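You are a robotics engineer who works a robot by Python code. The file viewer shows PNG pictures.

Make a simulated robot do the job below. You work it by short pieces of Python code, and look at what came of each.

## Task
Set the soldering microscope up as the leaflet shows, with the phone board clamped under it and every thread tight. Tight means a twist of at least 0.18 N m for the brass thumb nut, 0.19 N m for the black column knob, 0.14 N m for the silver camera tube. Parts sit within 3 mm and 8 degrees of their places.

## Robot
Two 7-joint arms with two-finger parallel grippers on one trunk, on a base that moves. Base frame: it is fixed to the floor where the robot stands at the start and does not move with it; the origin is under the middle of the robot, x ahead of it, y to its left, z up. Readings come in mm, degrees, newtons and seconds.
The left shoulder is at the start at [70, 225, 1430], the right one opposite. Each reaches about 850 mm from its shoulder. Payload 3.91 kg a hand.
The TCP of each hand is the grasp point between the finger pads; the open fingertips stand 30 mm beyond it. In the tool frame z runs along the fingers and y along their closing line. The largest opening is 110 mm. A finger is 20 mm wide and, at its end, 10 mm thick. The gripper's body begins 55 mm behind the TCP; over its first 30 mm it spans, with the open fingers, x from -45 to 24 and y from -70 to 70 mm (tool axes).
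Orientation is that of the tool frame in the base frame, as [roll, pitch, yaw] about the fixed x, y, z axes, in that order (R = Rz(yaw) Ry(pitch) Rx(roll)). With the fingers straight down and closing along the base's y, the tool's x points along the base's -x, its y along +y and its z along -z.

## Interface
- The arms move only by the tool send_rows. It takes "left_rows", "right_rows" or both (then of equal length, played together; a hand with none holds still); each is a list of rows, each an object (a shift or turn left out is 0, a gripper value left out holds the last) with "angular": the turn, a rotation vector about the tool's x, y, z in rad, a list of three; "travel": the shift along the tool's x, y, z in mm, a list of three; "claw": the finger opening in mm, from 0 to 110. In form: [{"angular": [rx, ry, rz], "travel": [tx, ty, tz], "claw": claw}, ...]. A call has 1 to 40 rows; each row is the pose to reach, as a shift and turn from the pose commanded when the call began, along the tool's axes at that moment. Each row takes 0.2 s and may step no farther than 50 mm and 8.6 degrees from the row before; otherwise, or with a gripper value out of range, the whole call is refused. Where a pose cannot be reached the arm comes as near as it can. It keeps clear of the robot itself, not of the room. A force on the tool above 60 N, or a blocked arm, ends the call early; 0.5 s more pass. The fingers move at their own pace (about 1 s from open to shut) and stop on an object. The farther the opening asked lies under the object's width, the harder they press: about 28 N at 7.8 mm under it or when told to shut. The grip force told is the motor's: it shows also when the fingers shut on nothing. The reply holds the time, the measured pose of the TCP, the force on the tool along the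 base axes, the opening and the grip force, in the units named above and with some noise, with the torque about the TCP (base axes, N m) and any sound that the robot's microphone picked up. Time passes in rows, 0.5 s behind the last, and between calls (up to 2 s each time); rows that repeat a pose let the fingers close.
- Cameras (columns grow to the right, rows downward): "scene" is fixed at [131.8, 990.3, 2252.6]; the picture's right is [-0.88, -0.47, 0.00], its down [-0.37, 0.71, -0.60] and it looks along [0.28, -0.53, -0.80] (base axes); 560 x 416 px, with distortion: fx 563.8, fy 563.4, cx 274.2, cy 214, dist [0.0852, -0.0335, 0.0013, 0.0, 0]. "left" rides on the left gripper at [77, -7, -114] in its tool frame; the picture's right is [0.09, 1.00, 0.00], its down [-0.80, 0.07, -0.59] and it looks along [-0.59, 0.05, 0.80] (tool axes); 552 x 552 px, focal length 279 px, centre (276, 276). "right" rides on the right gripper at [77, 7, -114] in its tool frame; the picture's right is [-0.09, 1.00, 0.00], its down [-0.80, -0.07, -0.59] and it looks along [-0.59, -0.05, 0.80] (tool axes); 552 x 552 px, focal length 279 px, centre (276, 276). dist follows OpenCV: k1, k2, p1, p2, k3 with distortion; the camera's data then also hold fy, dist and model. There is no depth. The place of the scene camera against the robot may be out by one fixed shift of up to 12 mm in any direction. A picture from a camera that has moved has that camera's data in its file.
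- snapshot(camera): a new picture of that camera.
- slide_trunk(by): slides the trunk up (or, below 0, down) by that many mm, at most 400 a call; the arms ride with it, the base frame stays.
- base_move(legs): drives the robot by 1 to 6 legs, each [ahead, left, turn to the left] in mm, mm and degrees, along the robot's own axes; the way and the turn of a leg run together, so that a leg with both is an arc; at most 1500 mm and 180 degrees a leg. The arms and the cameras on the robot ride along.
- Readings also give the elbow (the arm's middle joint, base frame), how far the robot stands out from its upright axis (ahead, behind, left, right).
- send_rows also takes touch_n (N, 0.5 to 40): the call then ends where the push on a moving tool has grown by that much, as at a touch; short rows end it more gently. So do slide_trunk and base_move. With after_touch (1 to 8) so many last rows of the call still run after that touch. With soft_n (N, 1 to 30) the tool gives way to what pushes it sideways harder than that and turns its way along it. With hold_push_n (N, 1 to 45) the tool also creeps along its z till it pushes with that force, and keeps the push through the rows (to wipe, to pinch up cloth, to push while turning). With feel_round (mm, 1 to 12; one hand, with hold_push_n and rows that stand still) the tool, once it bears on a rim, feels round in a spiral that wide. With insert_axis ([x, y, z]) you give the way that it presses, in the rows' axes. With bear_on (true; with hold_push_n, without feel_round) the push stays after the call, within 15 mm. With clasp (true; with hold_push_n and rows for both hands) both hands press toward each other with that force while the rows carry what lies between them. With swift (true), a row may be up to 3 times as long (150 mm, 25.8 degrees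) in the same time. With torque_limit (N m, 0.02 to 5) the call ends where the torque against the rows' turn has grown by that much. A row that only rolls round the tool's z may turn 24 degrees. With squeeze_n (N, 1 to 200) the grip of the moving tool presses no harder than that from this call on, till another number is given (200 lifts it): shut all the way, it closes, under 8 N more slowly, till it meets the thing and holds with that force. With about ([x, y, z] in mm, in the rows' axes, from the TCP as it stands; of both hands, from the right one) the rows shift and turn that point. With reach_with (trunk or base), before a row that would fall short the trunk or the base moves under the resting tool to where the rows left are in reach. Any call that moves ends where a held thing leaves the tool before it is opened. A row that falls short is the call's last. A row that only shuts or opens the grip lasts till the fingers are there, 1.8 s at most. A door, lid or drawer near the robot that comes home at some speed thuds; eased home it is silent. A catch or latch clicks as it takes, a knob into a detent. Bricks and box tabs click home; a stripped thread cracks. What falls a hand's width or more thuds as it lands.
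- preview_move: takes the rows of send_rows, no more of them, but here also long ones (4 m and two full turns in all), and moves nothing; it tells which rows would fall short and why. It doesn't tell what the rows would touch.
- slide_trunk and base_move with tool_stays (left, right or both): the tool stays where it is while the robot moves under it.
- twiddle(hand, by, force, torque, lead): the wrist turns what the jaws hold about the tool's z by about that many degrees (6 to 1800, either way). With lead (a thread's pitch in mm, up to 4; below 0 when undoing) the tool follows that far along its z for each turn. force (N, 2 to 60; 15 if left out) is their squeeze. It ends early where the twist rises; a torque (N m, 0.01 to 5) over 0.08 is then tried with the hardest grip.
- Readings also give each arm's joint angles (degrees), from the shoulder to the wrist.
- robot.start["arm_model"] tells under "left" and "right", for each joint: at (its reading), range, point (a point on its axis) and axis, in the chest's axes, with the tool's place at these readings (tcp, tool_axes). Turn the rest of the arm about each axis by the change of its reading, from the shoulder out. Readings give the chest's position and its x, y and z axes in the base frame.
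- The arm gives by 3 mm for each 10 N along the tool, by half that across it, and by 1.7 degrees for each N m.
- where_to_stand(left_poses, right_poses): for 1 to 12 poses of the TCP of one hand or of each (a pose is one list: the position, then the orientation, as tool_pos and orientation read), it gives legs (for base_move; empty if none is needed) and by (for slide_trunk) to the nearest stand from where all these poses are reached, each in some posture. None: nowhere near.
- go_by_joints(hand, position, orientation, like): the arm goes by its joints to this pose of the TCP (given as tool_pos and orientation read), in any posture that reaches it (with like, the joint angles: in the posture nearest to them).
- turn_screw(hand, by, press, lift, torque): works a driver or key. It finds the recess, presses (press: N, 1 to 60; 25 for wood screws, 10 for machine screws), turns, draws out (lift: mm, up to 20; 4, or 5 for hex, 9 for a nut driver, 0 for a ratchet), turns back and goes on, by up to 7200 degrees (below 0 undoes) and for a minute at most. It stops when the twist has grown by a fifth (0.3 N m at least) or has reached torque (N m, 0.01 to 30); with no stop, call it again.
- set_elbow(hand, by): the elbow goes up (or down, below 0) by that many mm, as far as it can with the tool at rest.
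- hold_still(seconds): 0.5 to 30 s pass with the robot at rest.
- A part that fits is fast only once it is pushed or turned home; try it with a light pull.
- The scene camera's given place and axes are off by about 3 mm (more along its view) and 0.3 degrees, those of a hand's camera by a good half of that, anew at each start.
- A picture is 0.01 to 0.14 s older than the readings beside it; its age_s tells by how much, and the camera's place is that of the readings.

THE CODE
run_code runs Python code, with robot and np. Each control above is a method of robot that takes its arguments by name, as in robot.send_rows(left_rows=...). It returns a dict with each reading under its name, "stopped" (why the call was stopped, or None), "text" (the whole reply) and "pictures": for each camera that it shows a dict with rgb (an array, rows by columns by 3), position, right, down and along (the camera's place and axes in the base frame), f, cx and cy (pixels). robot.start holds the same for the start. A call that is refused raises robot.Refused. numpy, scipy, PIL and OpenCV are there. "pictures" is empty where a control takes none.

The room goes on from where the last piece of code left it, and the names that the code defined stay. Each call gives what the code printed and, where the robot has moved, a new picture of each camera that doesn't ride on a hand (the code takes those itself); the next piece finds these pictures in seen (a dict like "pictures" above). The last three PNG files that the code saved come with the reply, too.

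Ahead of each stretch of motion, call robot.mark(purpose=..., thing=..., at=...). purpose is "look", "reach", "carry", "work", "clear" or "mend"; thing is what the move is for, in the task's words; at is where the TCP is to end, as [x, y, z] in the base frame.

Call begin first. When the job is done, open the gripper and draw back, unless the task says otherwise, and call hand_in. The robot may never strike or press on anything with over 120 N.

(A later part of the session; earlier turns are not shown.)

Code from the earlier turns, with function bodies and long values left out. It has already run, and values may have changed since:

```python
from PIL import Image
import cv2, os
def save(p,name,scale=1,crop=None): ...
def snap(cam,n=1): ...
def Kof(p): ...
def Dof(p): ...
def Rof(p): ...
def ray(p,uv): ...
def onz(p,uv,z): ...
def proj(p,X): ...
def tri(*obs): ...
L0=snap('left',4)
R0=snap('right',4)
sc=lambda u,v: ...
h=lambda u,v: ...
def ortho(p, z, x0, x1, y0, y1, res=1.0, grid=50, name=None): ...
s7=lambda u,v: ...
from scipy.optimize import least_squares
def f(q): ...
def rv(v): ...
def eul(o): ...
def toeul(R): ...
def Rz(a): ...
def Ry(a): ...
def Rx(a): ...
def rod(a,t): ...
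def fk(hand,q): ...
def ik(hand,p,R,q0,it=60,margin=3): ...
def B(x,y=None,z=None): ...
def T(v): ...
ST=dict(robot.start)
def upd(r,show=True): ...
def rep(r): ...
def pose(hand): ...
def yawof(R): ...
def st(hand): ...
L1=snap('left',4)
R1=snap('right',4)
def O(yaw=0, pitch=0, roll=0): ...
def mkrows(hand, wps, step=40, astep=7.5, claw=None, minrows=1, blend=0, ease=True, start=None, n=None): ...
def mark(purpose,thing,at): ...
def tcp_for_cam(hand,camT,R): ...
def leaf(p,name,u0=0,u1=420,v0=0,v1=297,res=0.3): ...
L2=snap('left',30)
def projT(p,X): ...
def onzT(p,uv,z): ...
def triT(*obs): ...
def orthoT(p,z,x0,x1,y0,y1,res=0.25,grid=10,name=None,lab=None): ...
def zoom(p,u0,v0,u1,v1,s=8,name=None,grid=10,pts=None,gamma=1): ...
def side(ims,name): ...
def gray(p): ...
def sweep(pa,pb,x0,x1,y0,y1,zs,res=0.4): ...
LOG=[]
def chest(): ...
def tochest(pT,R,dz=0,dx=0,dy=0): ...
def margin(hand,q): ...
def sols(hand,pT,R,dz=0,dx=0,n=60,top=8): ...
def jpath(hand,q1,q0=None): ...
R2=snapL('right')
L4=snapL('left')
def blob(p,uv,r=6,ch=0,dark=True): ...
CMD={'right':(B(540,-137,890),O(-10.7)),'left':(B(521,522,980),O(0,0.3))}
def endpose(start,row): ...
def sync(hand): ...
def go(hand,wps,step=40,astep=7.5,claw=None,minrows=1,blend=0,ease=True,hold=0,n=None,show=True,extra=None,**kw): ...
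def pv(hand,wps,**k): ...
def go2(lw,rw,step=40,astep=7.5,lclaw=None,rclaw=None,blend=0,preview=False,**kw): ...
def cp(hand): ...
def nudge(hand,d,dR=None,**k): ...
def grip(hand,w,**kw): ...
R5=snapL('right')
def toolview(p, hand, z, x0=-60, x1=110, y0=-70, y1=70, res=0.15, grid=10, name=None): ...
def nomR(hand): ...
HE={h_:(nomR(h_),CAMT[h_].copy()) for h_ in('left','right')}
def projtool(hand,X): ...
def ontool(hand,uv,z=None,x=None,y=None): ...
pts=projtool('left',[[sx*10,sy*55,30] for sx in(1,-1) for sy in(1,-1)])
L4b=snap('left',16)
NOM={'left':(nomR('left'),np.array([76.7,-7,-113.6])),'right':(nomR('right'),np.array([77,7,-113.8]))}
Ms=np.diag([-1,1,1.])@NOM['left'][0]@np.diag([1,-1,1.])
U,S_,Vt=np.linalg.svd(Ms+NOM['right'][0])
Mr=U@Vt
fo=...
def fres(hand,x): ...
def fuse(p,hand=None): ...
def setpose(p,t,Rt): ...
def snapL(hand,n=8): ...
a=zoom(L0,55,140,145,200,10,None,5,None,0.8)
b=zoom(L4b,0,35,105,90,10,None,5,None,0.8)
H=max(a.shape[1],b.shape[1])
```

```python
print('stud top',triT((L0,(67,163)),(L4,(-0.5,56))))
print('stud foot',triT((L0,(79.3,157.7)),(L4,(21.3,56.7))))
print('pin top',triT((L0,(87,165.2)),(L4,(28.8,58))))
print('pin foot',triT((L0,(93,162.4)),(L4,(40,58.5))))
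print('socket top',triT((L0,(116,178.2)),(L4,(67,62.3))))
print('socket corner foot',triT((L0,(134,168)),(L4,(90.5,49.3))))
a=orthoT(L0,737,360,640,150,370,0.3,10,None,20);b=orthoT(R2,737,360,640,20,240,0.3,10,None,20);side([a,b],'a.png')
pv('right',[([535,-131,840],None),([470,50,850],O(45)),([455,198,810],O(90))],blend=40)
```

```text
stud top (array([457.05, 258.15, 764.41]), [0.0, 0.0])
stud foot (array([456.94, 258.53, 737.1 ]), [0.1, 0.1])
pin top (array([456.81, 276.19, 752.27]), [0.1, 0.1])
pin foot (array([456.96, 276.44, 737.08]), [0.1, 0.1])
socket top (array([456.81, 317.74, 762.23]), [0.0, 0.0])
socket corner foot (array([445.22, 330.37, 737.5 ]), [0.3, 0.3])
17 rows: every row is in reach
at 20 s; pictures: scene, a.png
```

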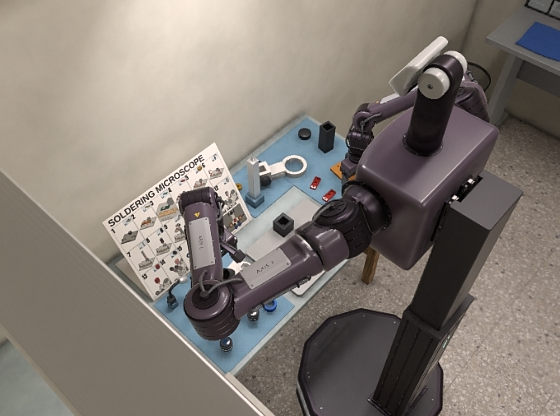

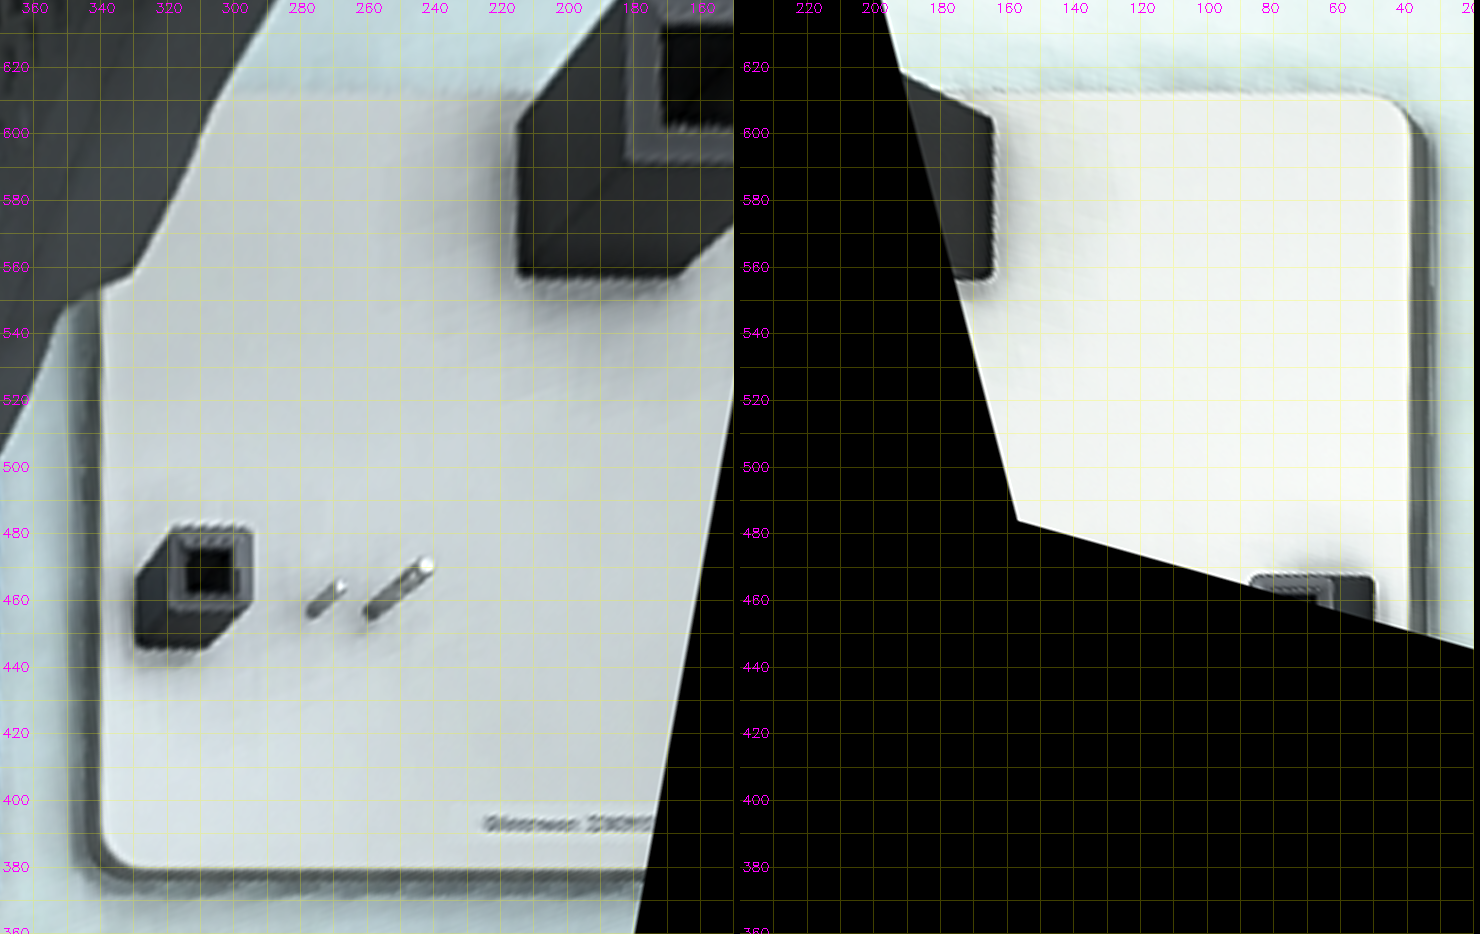

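```python
mark('reach','orange board holder',[535.3,-132,755.3])
nudge('right',[-0.4,-2.1,0.7],claw=62,show=False)
grip('right',0,squeeze_n=30)
mark('carry','orange board holder',[457,188.5,806])
go('right',[([535,-131,840],None),([470,50,850],O(45)),([457,188.5,806],O(90))],blend=40)
R6=snapL('right',12);L5=snapL('left',12)
save(R6,'r.png',2)
```

```text
t 22.4 stopped: None | right joints allow a turn about the tool's z of: [60.0, -320.0]
right T [ 536.27 -132.77  754.6 ] rpy [ -0.1   0.1 -11.4] F [-2.59 -0.38  1.6 ] M [0.003, -0.01, 0.03] w 57.4 27.5 q [49, 56, -93, 85, -50, -18, 124]
t 26.2 stopped: None | right joints allow a turn about the tool's z of: [110.0, -280.0]
right T [458.25 188.06 805.7 ] rpy [ 0.1  0.  89.9] F [-0.42  0.82 -1.  ] M [-0.019, -0.005, 0.02] w 57.4 28.0 q [59, 15, -104, 94, -69, -31, 77]
  fused right [457.66 187.6  806.46] [ 0.17 -0.03 89.91] cmd [457.  188.5 806. ] [ 0.  0. 90.]
  fused left [521.82 522.84 979.08] [-0.22 -0.58 -0.31] cmd [521. 522. 980.] [-0.  -0.3 -0. ]
at 26 s; pictures: scene, r.png
```

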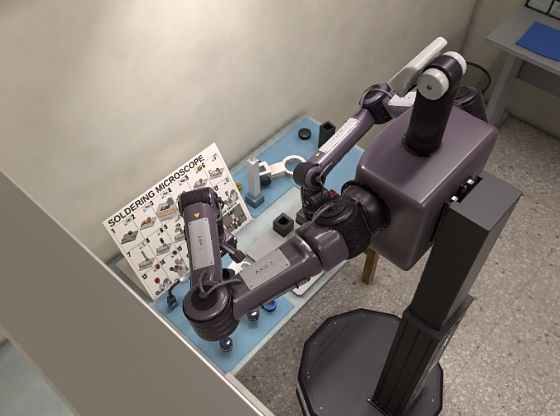

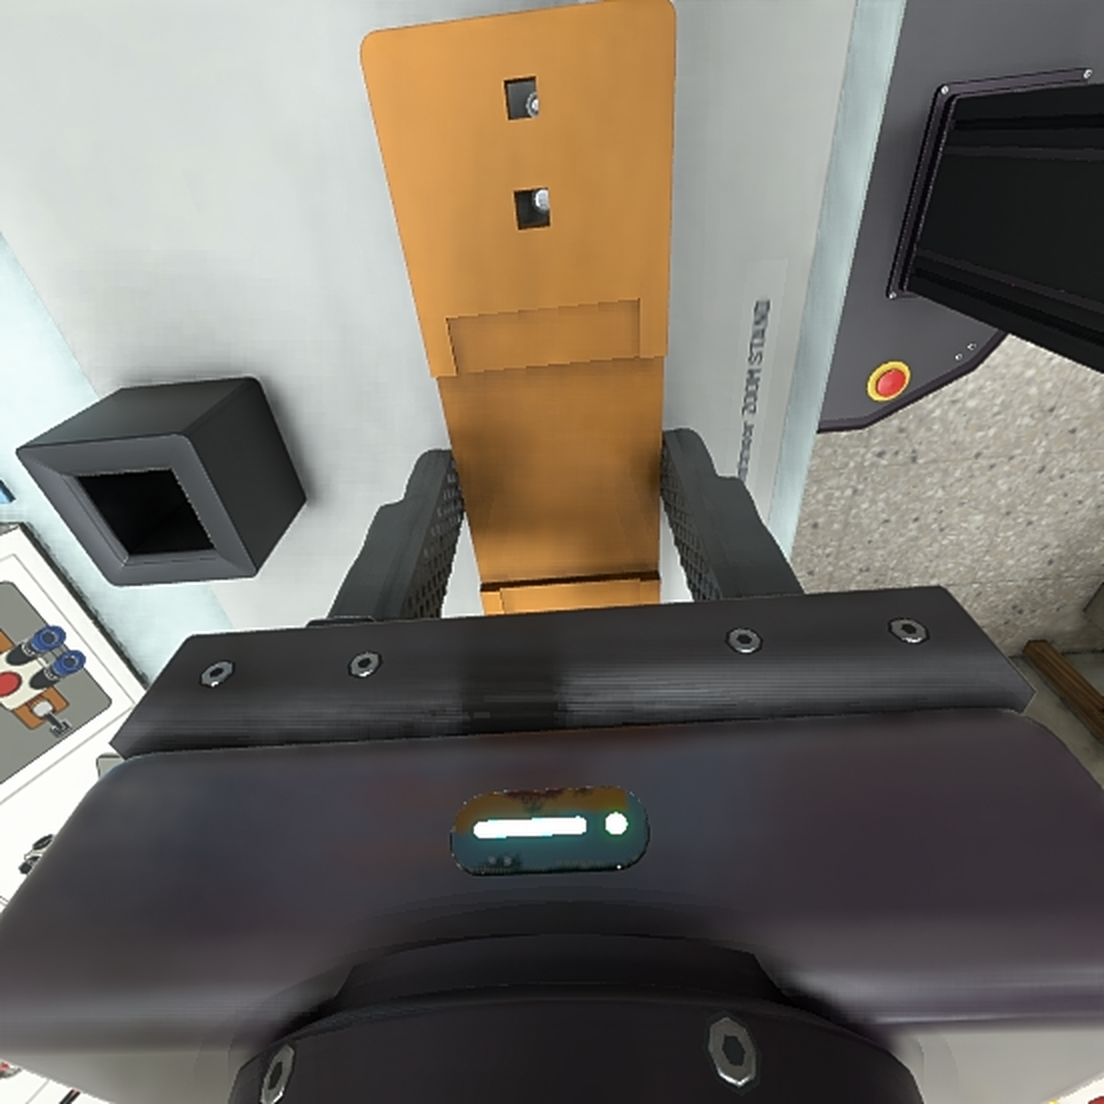

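```python
a=zoom(R6,240,30,290,125,12,None,5,projT(R6,[[456.8,122,764.4],[456.8,103.8,752.3]]),0.8);b=zoom(L5,0,0,105,90,8,None,5,None,0.8)
side([a,b],'a.png')
```

```text
at 26 s; pictures: a.png
```

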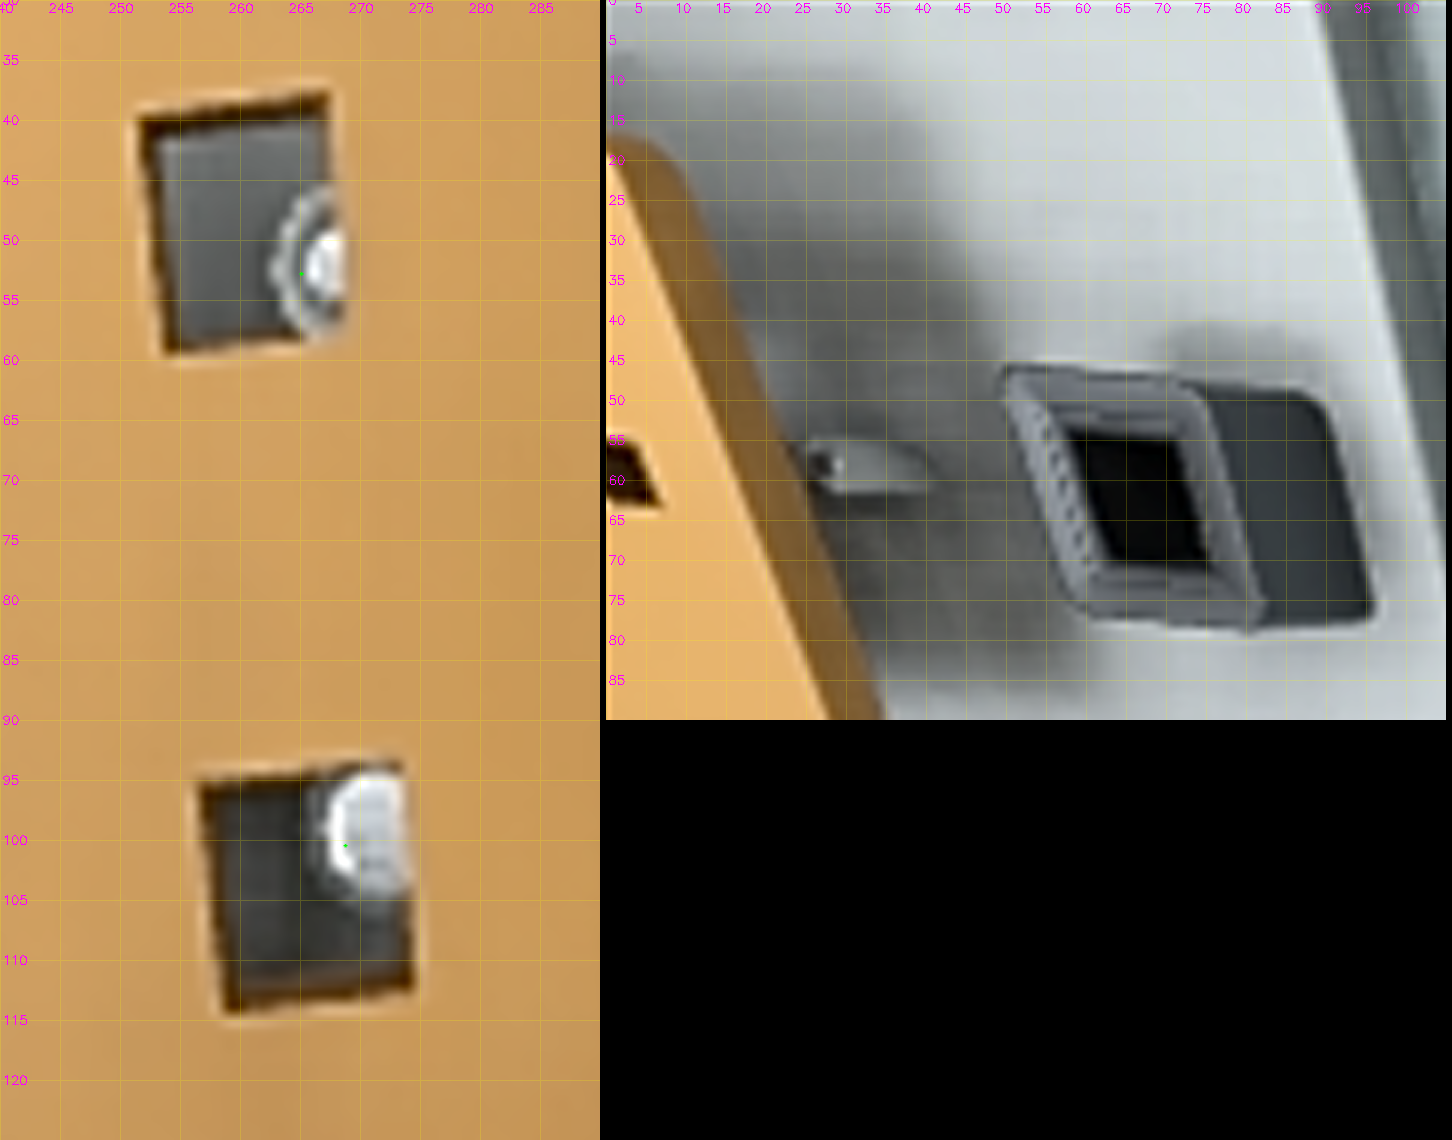

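```python
zt=T(R6['ft'])[2]-22.5
print('holes',onzT(R6,(260.2,48.7),zt),onzT(R6,(265.5,104),zt))
print('posts',onzT(R6,(267.8,52.2),752.3),onzT(R6,(271.3,99.3),764.4))
print('left hole corners',onzT(L5,(3.3,55),zt),onzT(L5,(6.8,63.2),zt),'pin',onzT(L5,(27.6,57.8),752.3))
def edgefit(p,A,Bp,z,w=2.5,ch=None,n=40):
    # finds the strongest straight edge near segment A-B (table xy) on plane z; returns end points
    A=np.array(A,float);Bp=np.array(Bp,float);d=(Bp-A)/np.linalg.norm(Bp-A);nn=np.array([-d[1],d[0]])
    a=np.asarray(p['rgb'],np.float32);ts=np.linspace(0,np.linalg.norm(Bp-A),n);ss=np.arange(-w,w,0.05);off=[]
    for t in ts:
        P=A+d*t+ss[:,None]*nn;uv=projT(p,np.c_[P,np.full(len(ss),z)]).astype(np.float32)
        v=cv2.remap(a,uv[None,:,0],uv[None,:,1],cv2.INTER_CUBIC)[0]
        v=cv2.GaussianBlur(v[None],(0,0),4)[0]
        g=np.linalg.norm(np.gradient(v,axis=0),axis=1) if ch is None else np.abs(np.gradient(v[:,ch]))
        off.append(ss[np.argmax(g)])
    off=np.array(off);k=np.ones(n,bool)
    for i in range(4):
        c=np.polyfit(ts[k],off[k],1);e=off-np.polyval(c,ts);k=np.abs(e)<=max(2.5*np.median(np.abs(e)),0.1)
    A2=A+nn*np.polyval(c,0);B2=Bp+nn*np.polyval(c,ts[-1])
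    print('  edge',A2,B2,'ang',round(np.degrees(np.arctan2(*(B2-A2)[::-1])),2),'rms',round(e[k].std(),2));return A2,B2
edgefit(R6,[486,100],[486,150],zt);edgefit(R6,[430,100],[430,150],zt)
edgefit(R6,[486,158],[486,172],zt-4);edgefit(R6,[430,158],[430,172],zt-4)
edgefit(R6,[379,80],[379,200],737)
edgefit(R6,[556,170],[556,210],737,4)
edgefit(L0,[379.5,190],[379.5,320],737,2);edgefit(L0,[400,340],[540,340],737,2);edgefit(R2,[460,39],[595,39],737,2)
orthoT(R6,zt,400,520,80,240,0.15,10,'a.png');
```

```text
holes [457.72 103.76 783.96] [457.77 121.73 783.96]
posts [455.51 103.7  752.3 ] [455.55 121.66 764.4 ]
left hole corners [455.96 277.96 783.96] [461.63 278.17 783.96] pin [457.47 275.83 752.3 ]
  edge [486.57 100.  ] [486.51 150.  ] ang 90.07 rms 0.06
  edge [428.76 100.  ] [428.7 150. ] ang 90.06 rms 0.07
  edge [486.28 158.  ] [486.3 172. ] ang 89.92 rms 0.07
  edge [428.77 158.  ] [428.85 172.  ] ang 89.67 rms 0.04
  edge [378.67  80.  ] [379.18 200.  ] ang 89.76 rms 0.11
  edge [555.39 170.  ] [555.6 210. ] ang 89.7 rms 0.04
  edge [379.25 190.  ] [379.42 320.  ] ang 89.93 rms 0.05
  edge [400.   340.02] [540.  339.7] ang -0.13 rms 0.07
  edge [460.    39.52] [595.    38.88] ang -0.27 rms 0.07
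at 26 s; pictures: a.png
```

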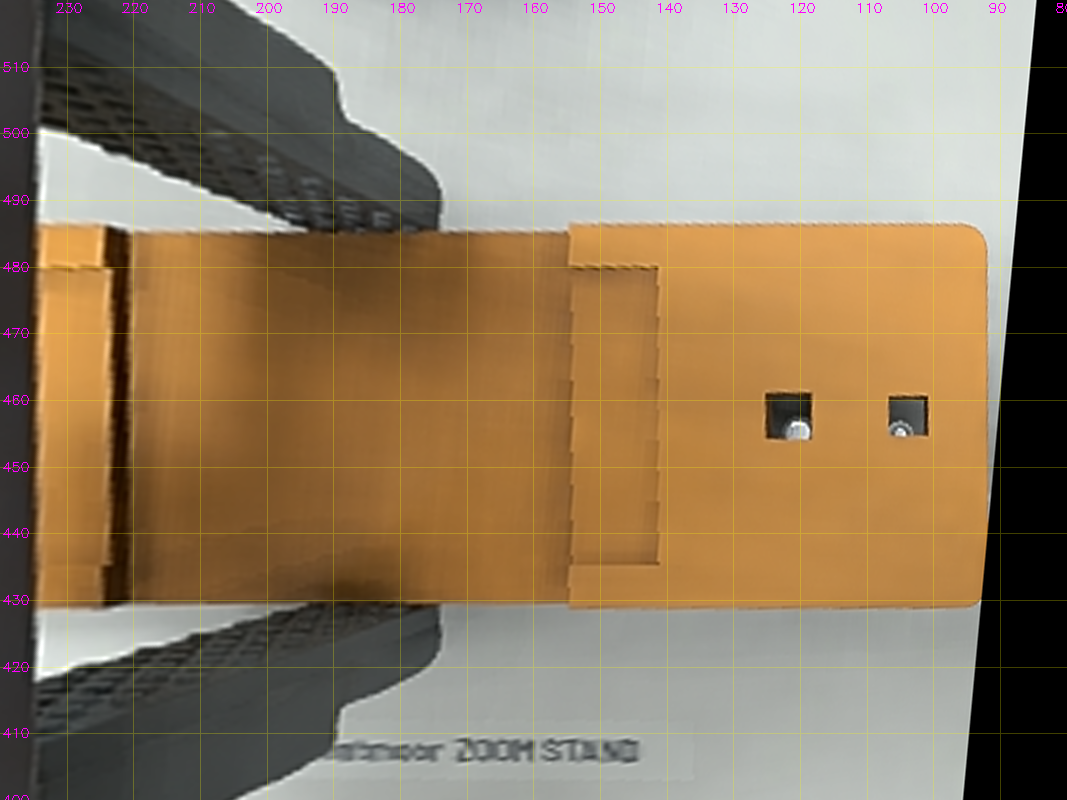

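```python
mark('carry','orange board holder',[455.5,188.3,767.5])
nudge('right',[-1.8,0.2,-8.5],Rz(-0.28),minrows=2)
R7=snapL('right');L6=snapL('left')
a=zoom(R7,240,30,290,125,10,None,5,None,0.8);b=zoom(L6,0,20,60,90,12,None,5,None,0.8)
side([a,b],'a.png')
```

```text
t 27.0 stopped: None | right joints allow a turn about the tool's z of: [110.0, -270.0]
right T [455.69 189.13 797.9 ] rpy [ 0.1  0.  89.8] F [-0.06  1.02 -1.7 ] M [0.003, -0.01, -0.03] w 57.4 27.9 q [58, 14, -105, 92, -67, -32, 76]
  fused right [455.81 188.74 798.47] [ 0.14 -0.04 89.78] cmd [455.2 188.7 797.5] [ 0.    0.   89.72]
  fused left [521.88 522.49 979.7 ] [-0.21 -0.54 -0.28] cmd [521. 522. 980.] [-0.  -0.3 -0. ]
at 27 s; pictures: scene, a.png
```

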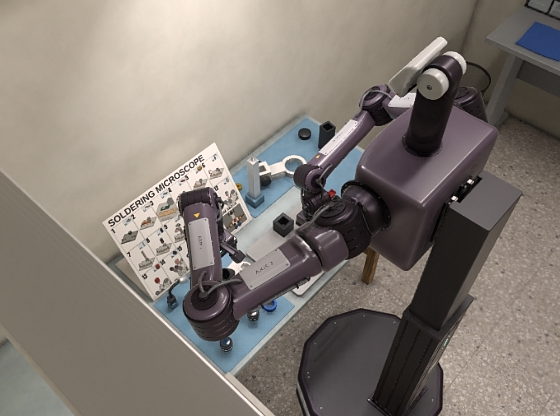

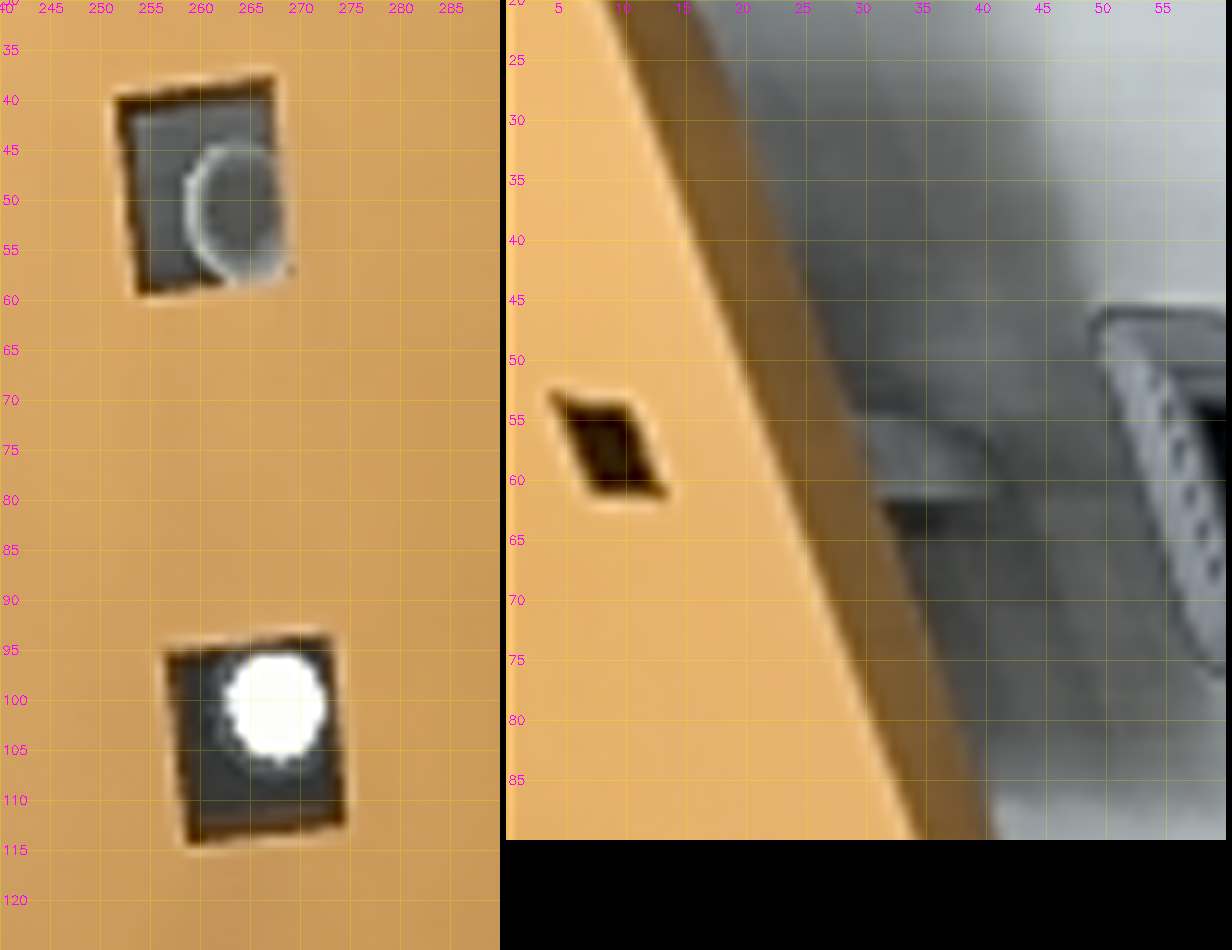

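```python
zt=T(R7['ft'])[2]-22.5
d1=onzT(R7,(263.9,51.3),752.3)-onzT(R7,(260.2,48.7),zt);d2=onzT(R7,(267.5,100.4),764.4)-onzT(R7,(265.5,104),zt)
d3=onzT(L6,(27.6,57.8),752.3)-onzT(L6,(8.7,57.3),zt);print(d1,d2,d3)
d=(d2+d3)/2;d[2]=0
c=cp('right')+np.clip(d,-1,1)
r=go('right',[(c+[0,0,-2],None),([c[0],c[1],764.5],None)],step=3,ease=False,touch_n=6)
R8=snapL('right');save(R8,'r.png',2)
```

```text
[ -0.64  -0.18 -23.67] [ -0.61  -0.36 -11.57] [ -0.11   0.07 -23.67]
t 29.0 stopped: stopped in row 8 (right hand): the force on the tool changed by as much as was asked; the commanded pose now lies on the row's line, as far along as the tool got | right joints allow a turn about the tool's z of: [290.0, -270.0] stopped in row 8 (right hand): the force on the tool changed by as much as was asked; the commanded pose now lies on the row's line, as far along as the tool got
right T [455.96 188.89 783.3 ] rpy [ 0.1  0.  89.9] F [-0.38 -0.52 -1.4 ] M [-0.003, 0.01, 0.0] w 57.4 27.8 q [57, 14, -106, 90, -65, -32, 73]
  fused right [456.16 188.79 784.01] [ 0.11 -0.03 89.91] cmd [455.96 188.89 783.3 ] [ 0.    0.   89.72]
at 29 s; pictures: scene, r.png
```

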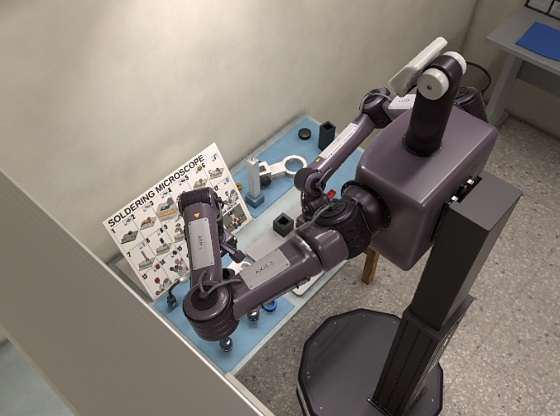

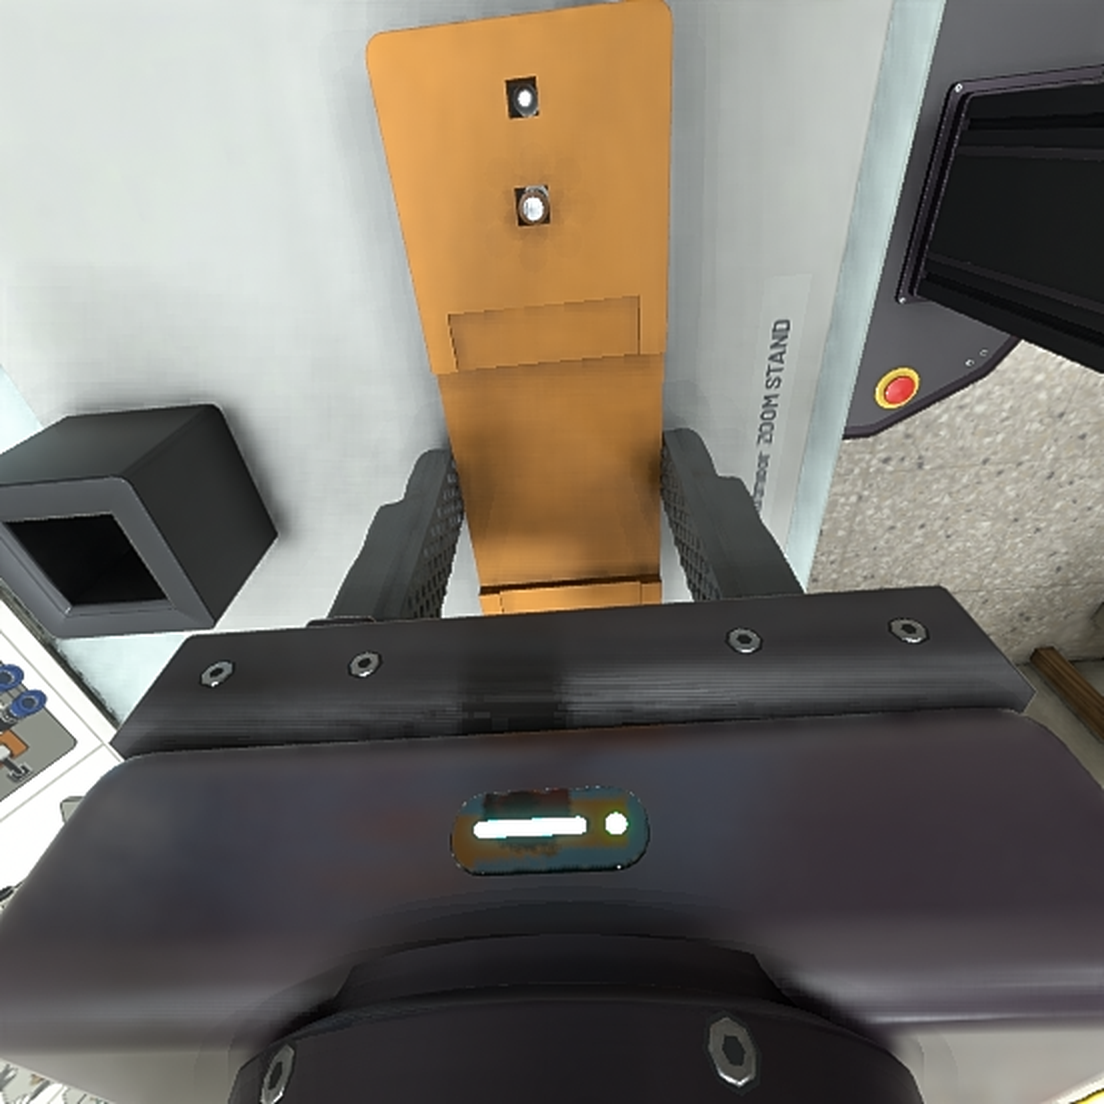

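```python
L7=snapL('left',16);R8=snapL('right',16);S2=snap('scene',16)
a=zoom(R8,240,30,290,125,10,None,5,None,0.8);b=zoom(L7,0,20,70,90,12,None,5,None,0.8)
side([a,b],'a.png')
```

```text
fused left [521.78 522.3  979.75] [-0.21 -0.54 -0.29] cmd [521. 522. 980.] [-0.  -0.3 -0. ]
  fused right [456.16 188.79 784.01] [ 0.11 -0.03 89.91] cmd [455.96 188.89 783.3 ] [ 0.    0.   89.72]
at 29 s; pictures: a.png
```

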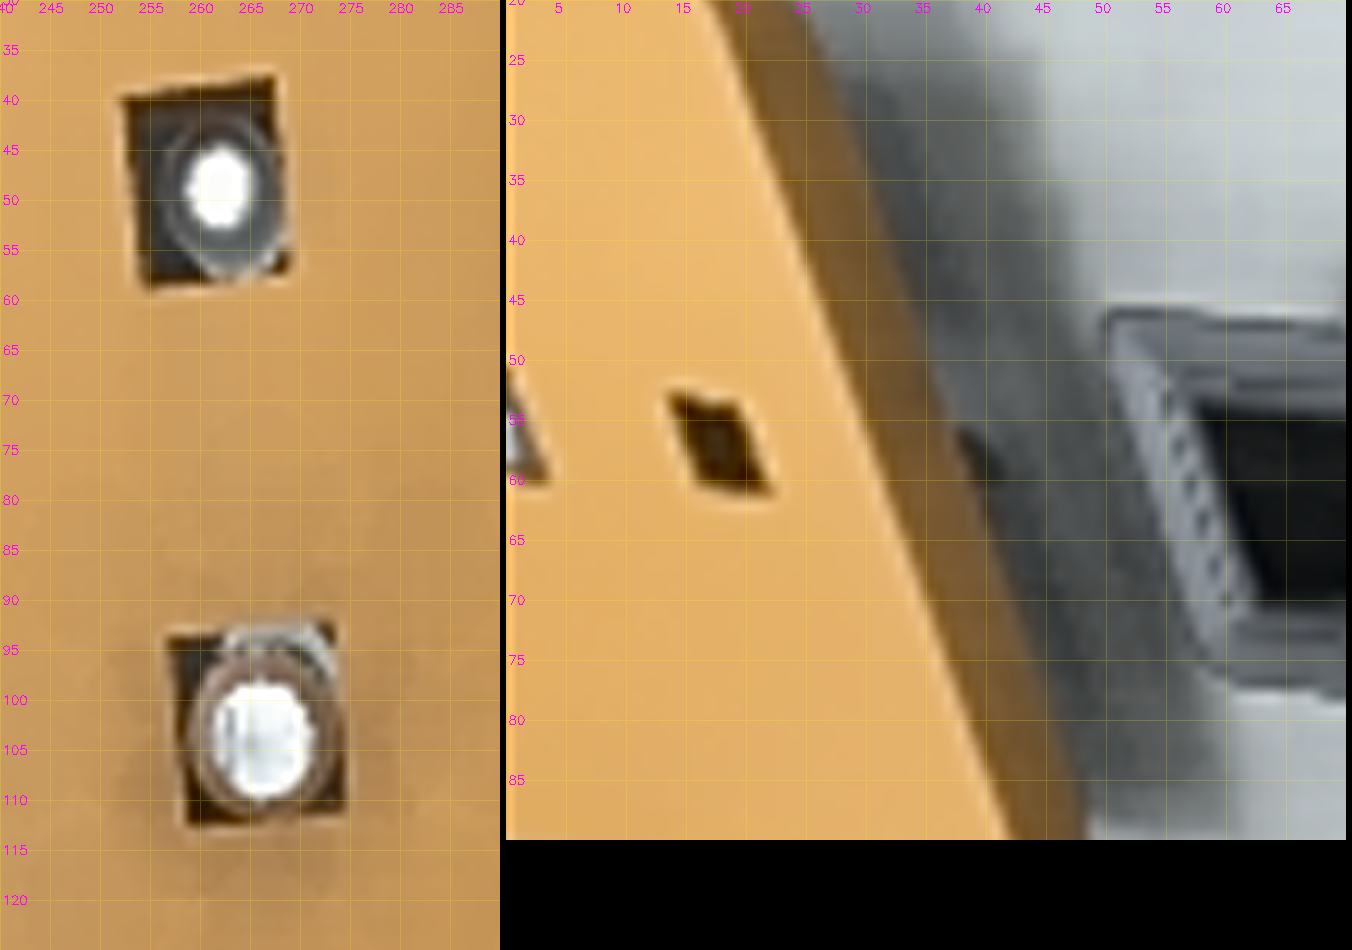

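```python
def onyT(p,uv,y):
    o,d=ray(p,uv);o=T(o);d=T(d);return o+d*(y-o[1])/d[1]
def onxT(p,uv,x):
    o,d=ray(p,uv);o=T(o);d=T(d);return o+d*(x-o[0])/d[0]
for p in(L6,L7):
    print('socket',onzT(p,blob(p,(66.7,62),14,1),762.2))
print(onyT(L7,blob(L7,(17.8,57),7),275.8),onyT(L6,blob(L6,(8.7,57.3),7),275.8))
print('pin',onzT(L5,(27.6,57.8),752.3),onzT(L7,(27.6,57.8),752.3),onzT(L7,(39.6,58.3),737))
side([zoom(p,0,40,50,75,10,None,5,None,0.7) for p in(L4b,L5,L7)],'a.png')
for p in(L4b,L5,L6,L7): print(blob(p,(66.7,62),14,1))
print(edgefit(R8,[486,100],[486,150],759),edgefit(R8,[428,100],[428,150],759),edgefit(R8,[379,80],[379,200],737))
```

```text
socket [456.73 321.78 762.2 ]
socket [456.65 321.59 762.2 ]
[457.08 275.8  766.29] [457.65 275.8  777.2 ]
pin [457.47 275.83 752.3 ] [457.4  274.85 752.3 ] [457.41 275.96 737.  ]
[73.43 61.41]
[70.87 61.66]
[71.07 61.66]
[71.11 61.71]
  edge [484.83 100.  ] [485.27 150.  ] ang 89.49 rms 0.05
  edge [427.52 100.  ] [426.92 150.  ] ang 90.68 rms 0.06
  edge [378.66  80.  ] [379.29 200.  ] ang 89.7 rms 0.09
(array([484.83, 100.  ]), array([485.27, 150.  ])) (array([427.52, 100.  ]), array([426.92, 150.  ])) (array([378.66,  80.  ]), array([379.29, 200.  ]))
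at 29 s; pictures: a.png
```

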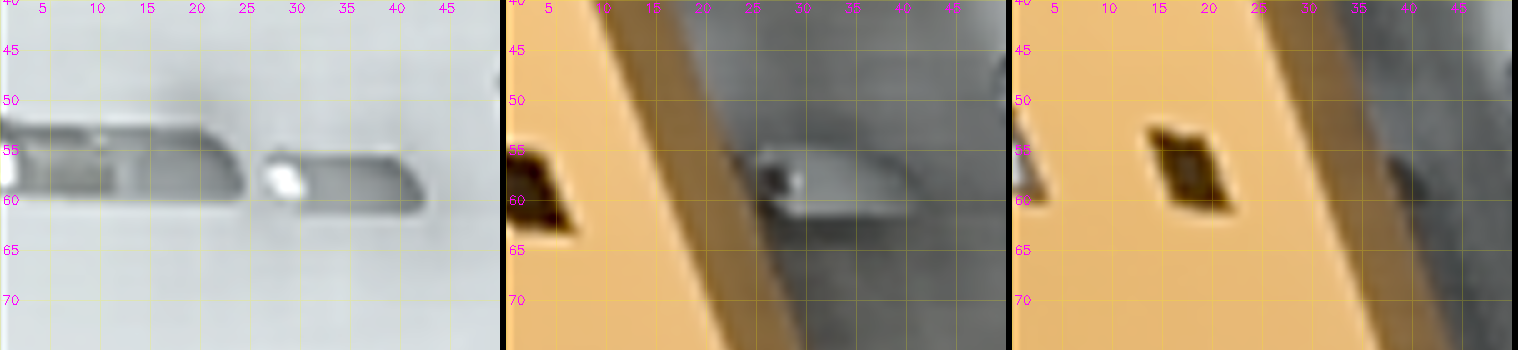

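```python
mark('mend','orange board holder',[456,190,783.3])
nudge('right',[-0.1,1.0,0],Rz(-0.25)@Rx(-2.6),minrows=2)
R9=snapL('right',12);L8=snapL('left',12)
a=zoom(R9,240,30,290,125,10,None,5,None,0.8);b=zoom(L8,0,20,70,90,12,None,5,None,0.8)
side([a,b],'a.png')
print(onyT(L8,blob(L8,(21,57),7),275.8))
```

```text
t 30.2 stopped: None | right joints allow a turn about the tool's z of: [290.0, -270.0]
right T [455.57 189.2  783.7 ] rpy [-0.   2.3 89.6] F [ 0.9   2.83 -1.  ] M [0.032, -0.002, 0.06] w 57.4 27.8 q [57, 12, -106, 88, -68, -33, 76]
  fused right [455.8  188.62 783.72] [ 0.04  2.27 89.59] cmd [455.86 189.89 783.3 ] [-0.01  2.6  89.47]
  fused left [521.95 522.59 979.73] [-0.22 -0.59 -0.29] cmd [521. 522. 980.] [-0.  -0.3 -0. ]
[457.41 275.8  763.64]
at 30 s; pictures: scene, a.png
```

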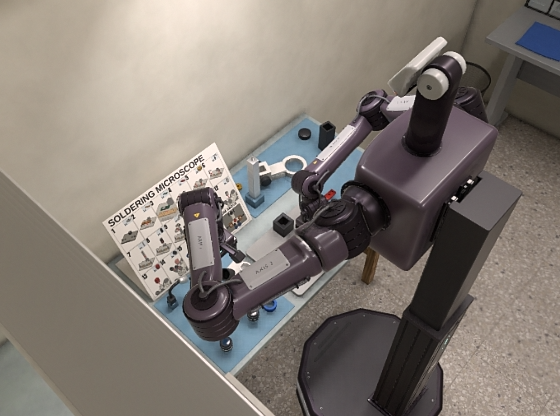

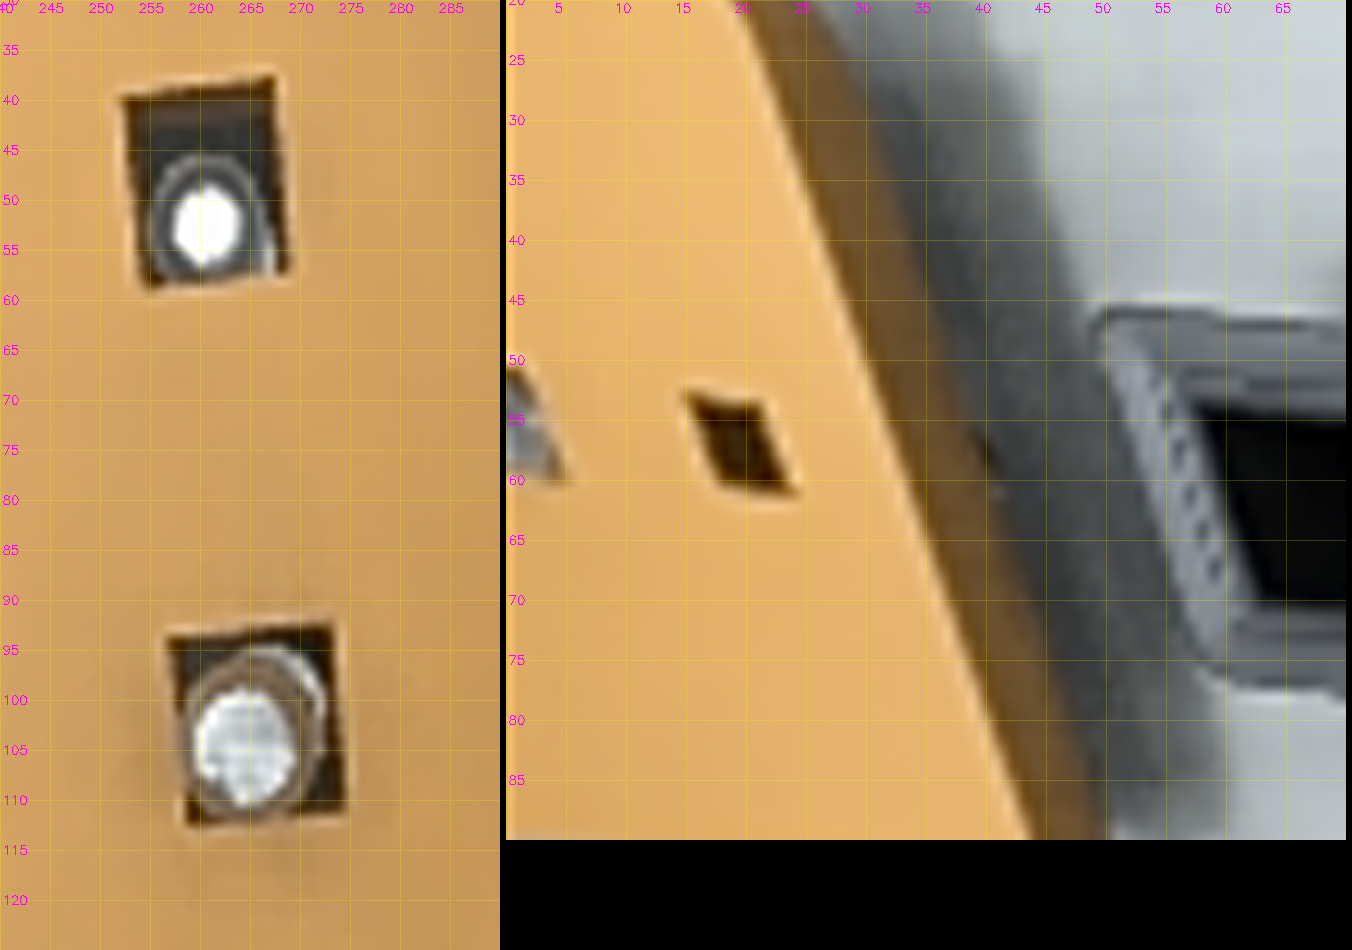

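```python
mark('carry','orange board holder',[456,190.8,767.5])
c=cp('right')+[0.15,0.9,0]
r=go('right',[(c+[0,0,-0.8],None),([c[0],c[1],764.5],None)],step=1.8,ease=False,touch_n=6)
R10=snapL('right');L9=snapL('left');
side([zoom(R10,140,0,420,320,3,None,0),zoom(L9,0,0,110,120,8,None,0)],'a.png')
```

```text
t 33.0 stopped: stopped in row 11 (right hand): the force on the tool changed by as much as was asked; the commanded pose now lies on the row's line, as far along as the tool got | right joints allow a turn about the tool's z of: [280.0, -270.0] stopped in row 11 (right hand): the force on the tool changed by as much as was asked; the commanded pose now lies on the row's line, as far along as the tool got
right T [455.05 189.58 768.7 ] rpy [ 0.   2.4 89.5] F [-0.24  0.14 -1.1 ] M [0.007, 0.012, 0.02] w 57.4 28.0 q [55, 11, -107, 86, -66, -33, 74]
  fused right [455.19 189.21 769.16] [ 0.02  2.36 89.48] cmd [455.05 189.58 768.7 ] [-0.01  2.6  89.47]
  fused left [521.83 522.47 979.7 ] [-0.22 -0.53 -0.29] cmd [521. 522. 980.] [-0.  -0.3 -0. ]
at 33 s; pictures: scene, a.png
```

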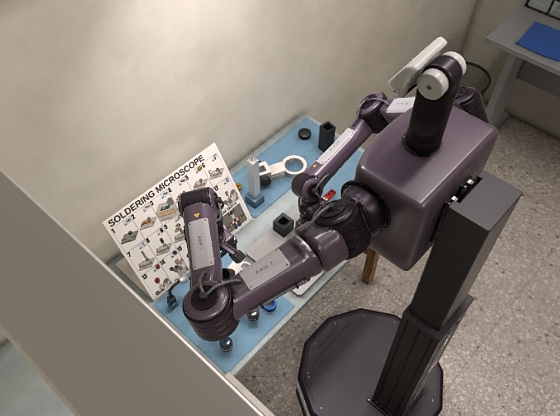

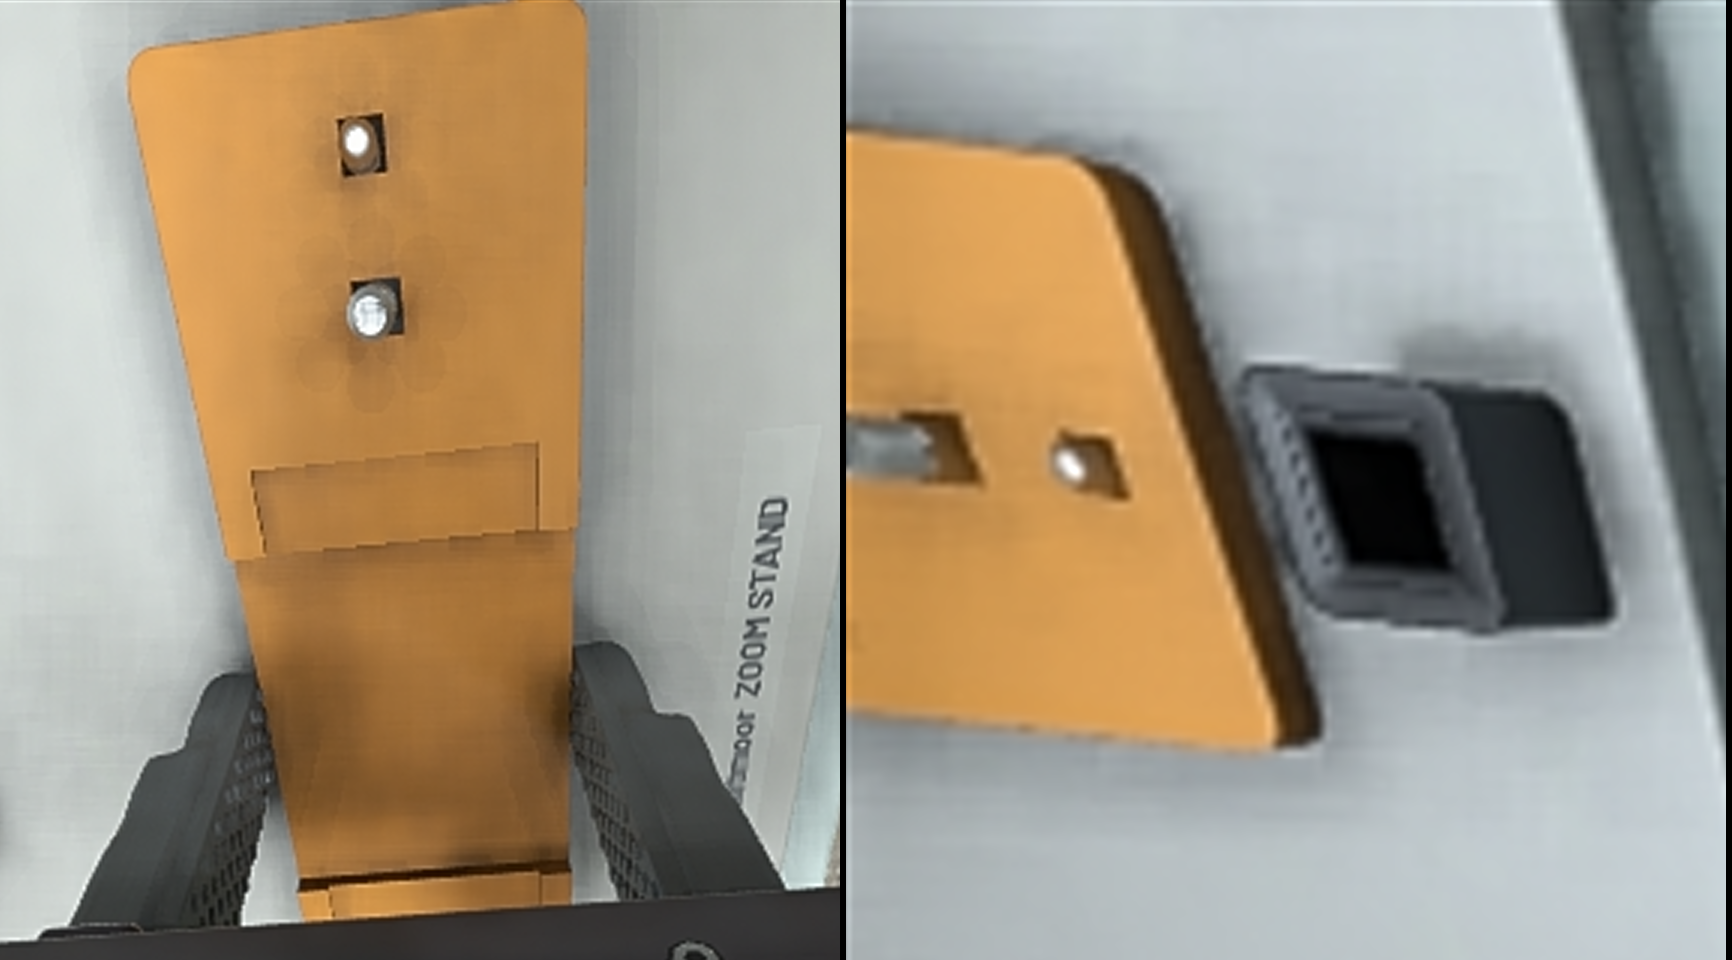

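```python
a=orthoT(L9,727,455,530,495,620,0.15,10,None,10)
b=orthoT(R2,731,540,665,-80,15,0.2,10,None,10)
side([a,b],'a.png')
for p in(L9,L4):
    e=[edgefit(p,[470,520],[470,600],727,3),edgefit(p,[513,520],[513,600],727,3),edgefit(p,[474,513],[510,513],727,3),edgefit(p,[474,605],[510,605],727,3)]
```

```text
edge [471.99 520.  ] [471.15 600.  ] ang 90.6 rms 0.65
  edge [514.52 520.  ] [515.27 600.  ] ang 89.47 rms 0.45
  edge [474.  514.5] [510.   514.81] ang 0.5 rms 0.34
  edge [474.   605.69] [510.   603.99] ang -2.7 rms 1.59
  edge [472.38 520.  ] [470.65 600.  ] ang 91.24 rms 0.54
  edge [514.07 520.  ] [514.93 600.  ] ang 89.38 rms 0.73
  edge [474.   514.39] [510.   515.17] ang 1.25 rms 0.28
  edge [474.   604.95] [510.   604.18] ang -1.24 rms 1.74
at 33 s; pictures: a.png
```

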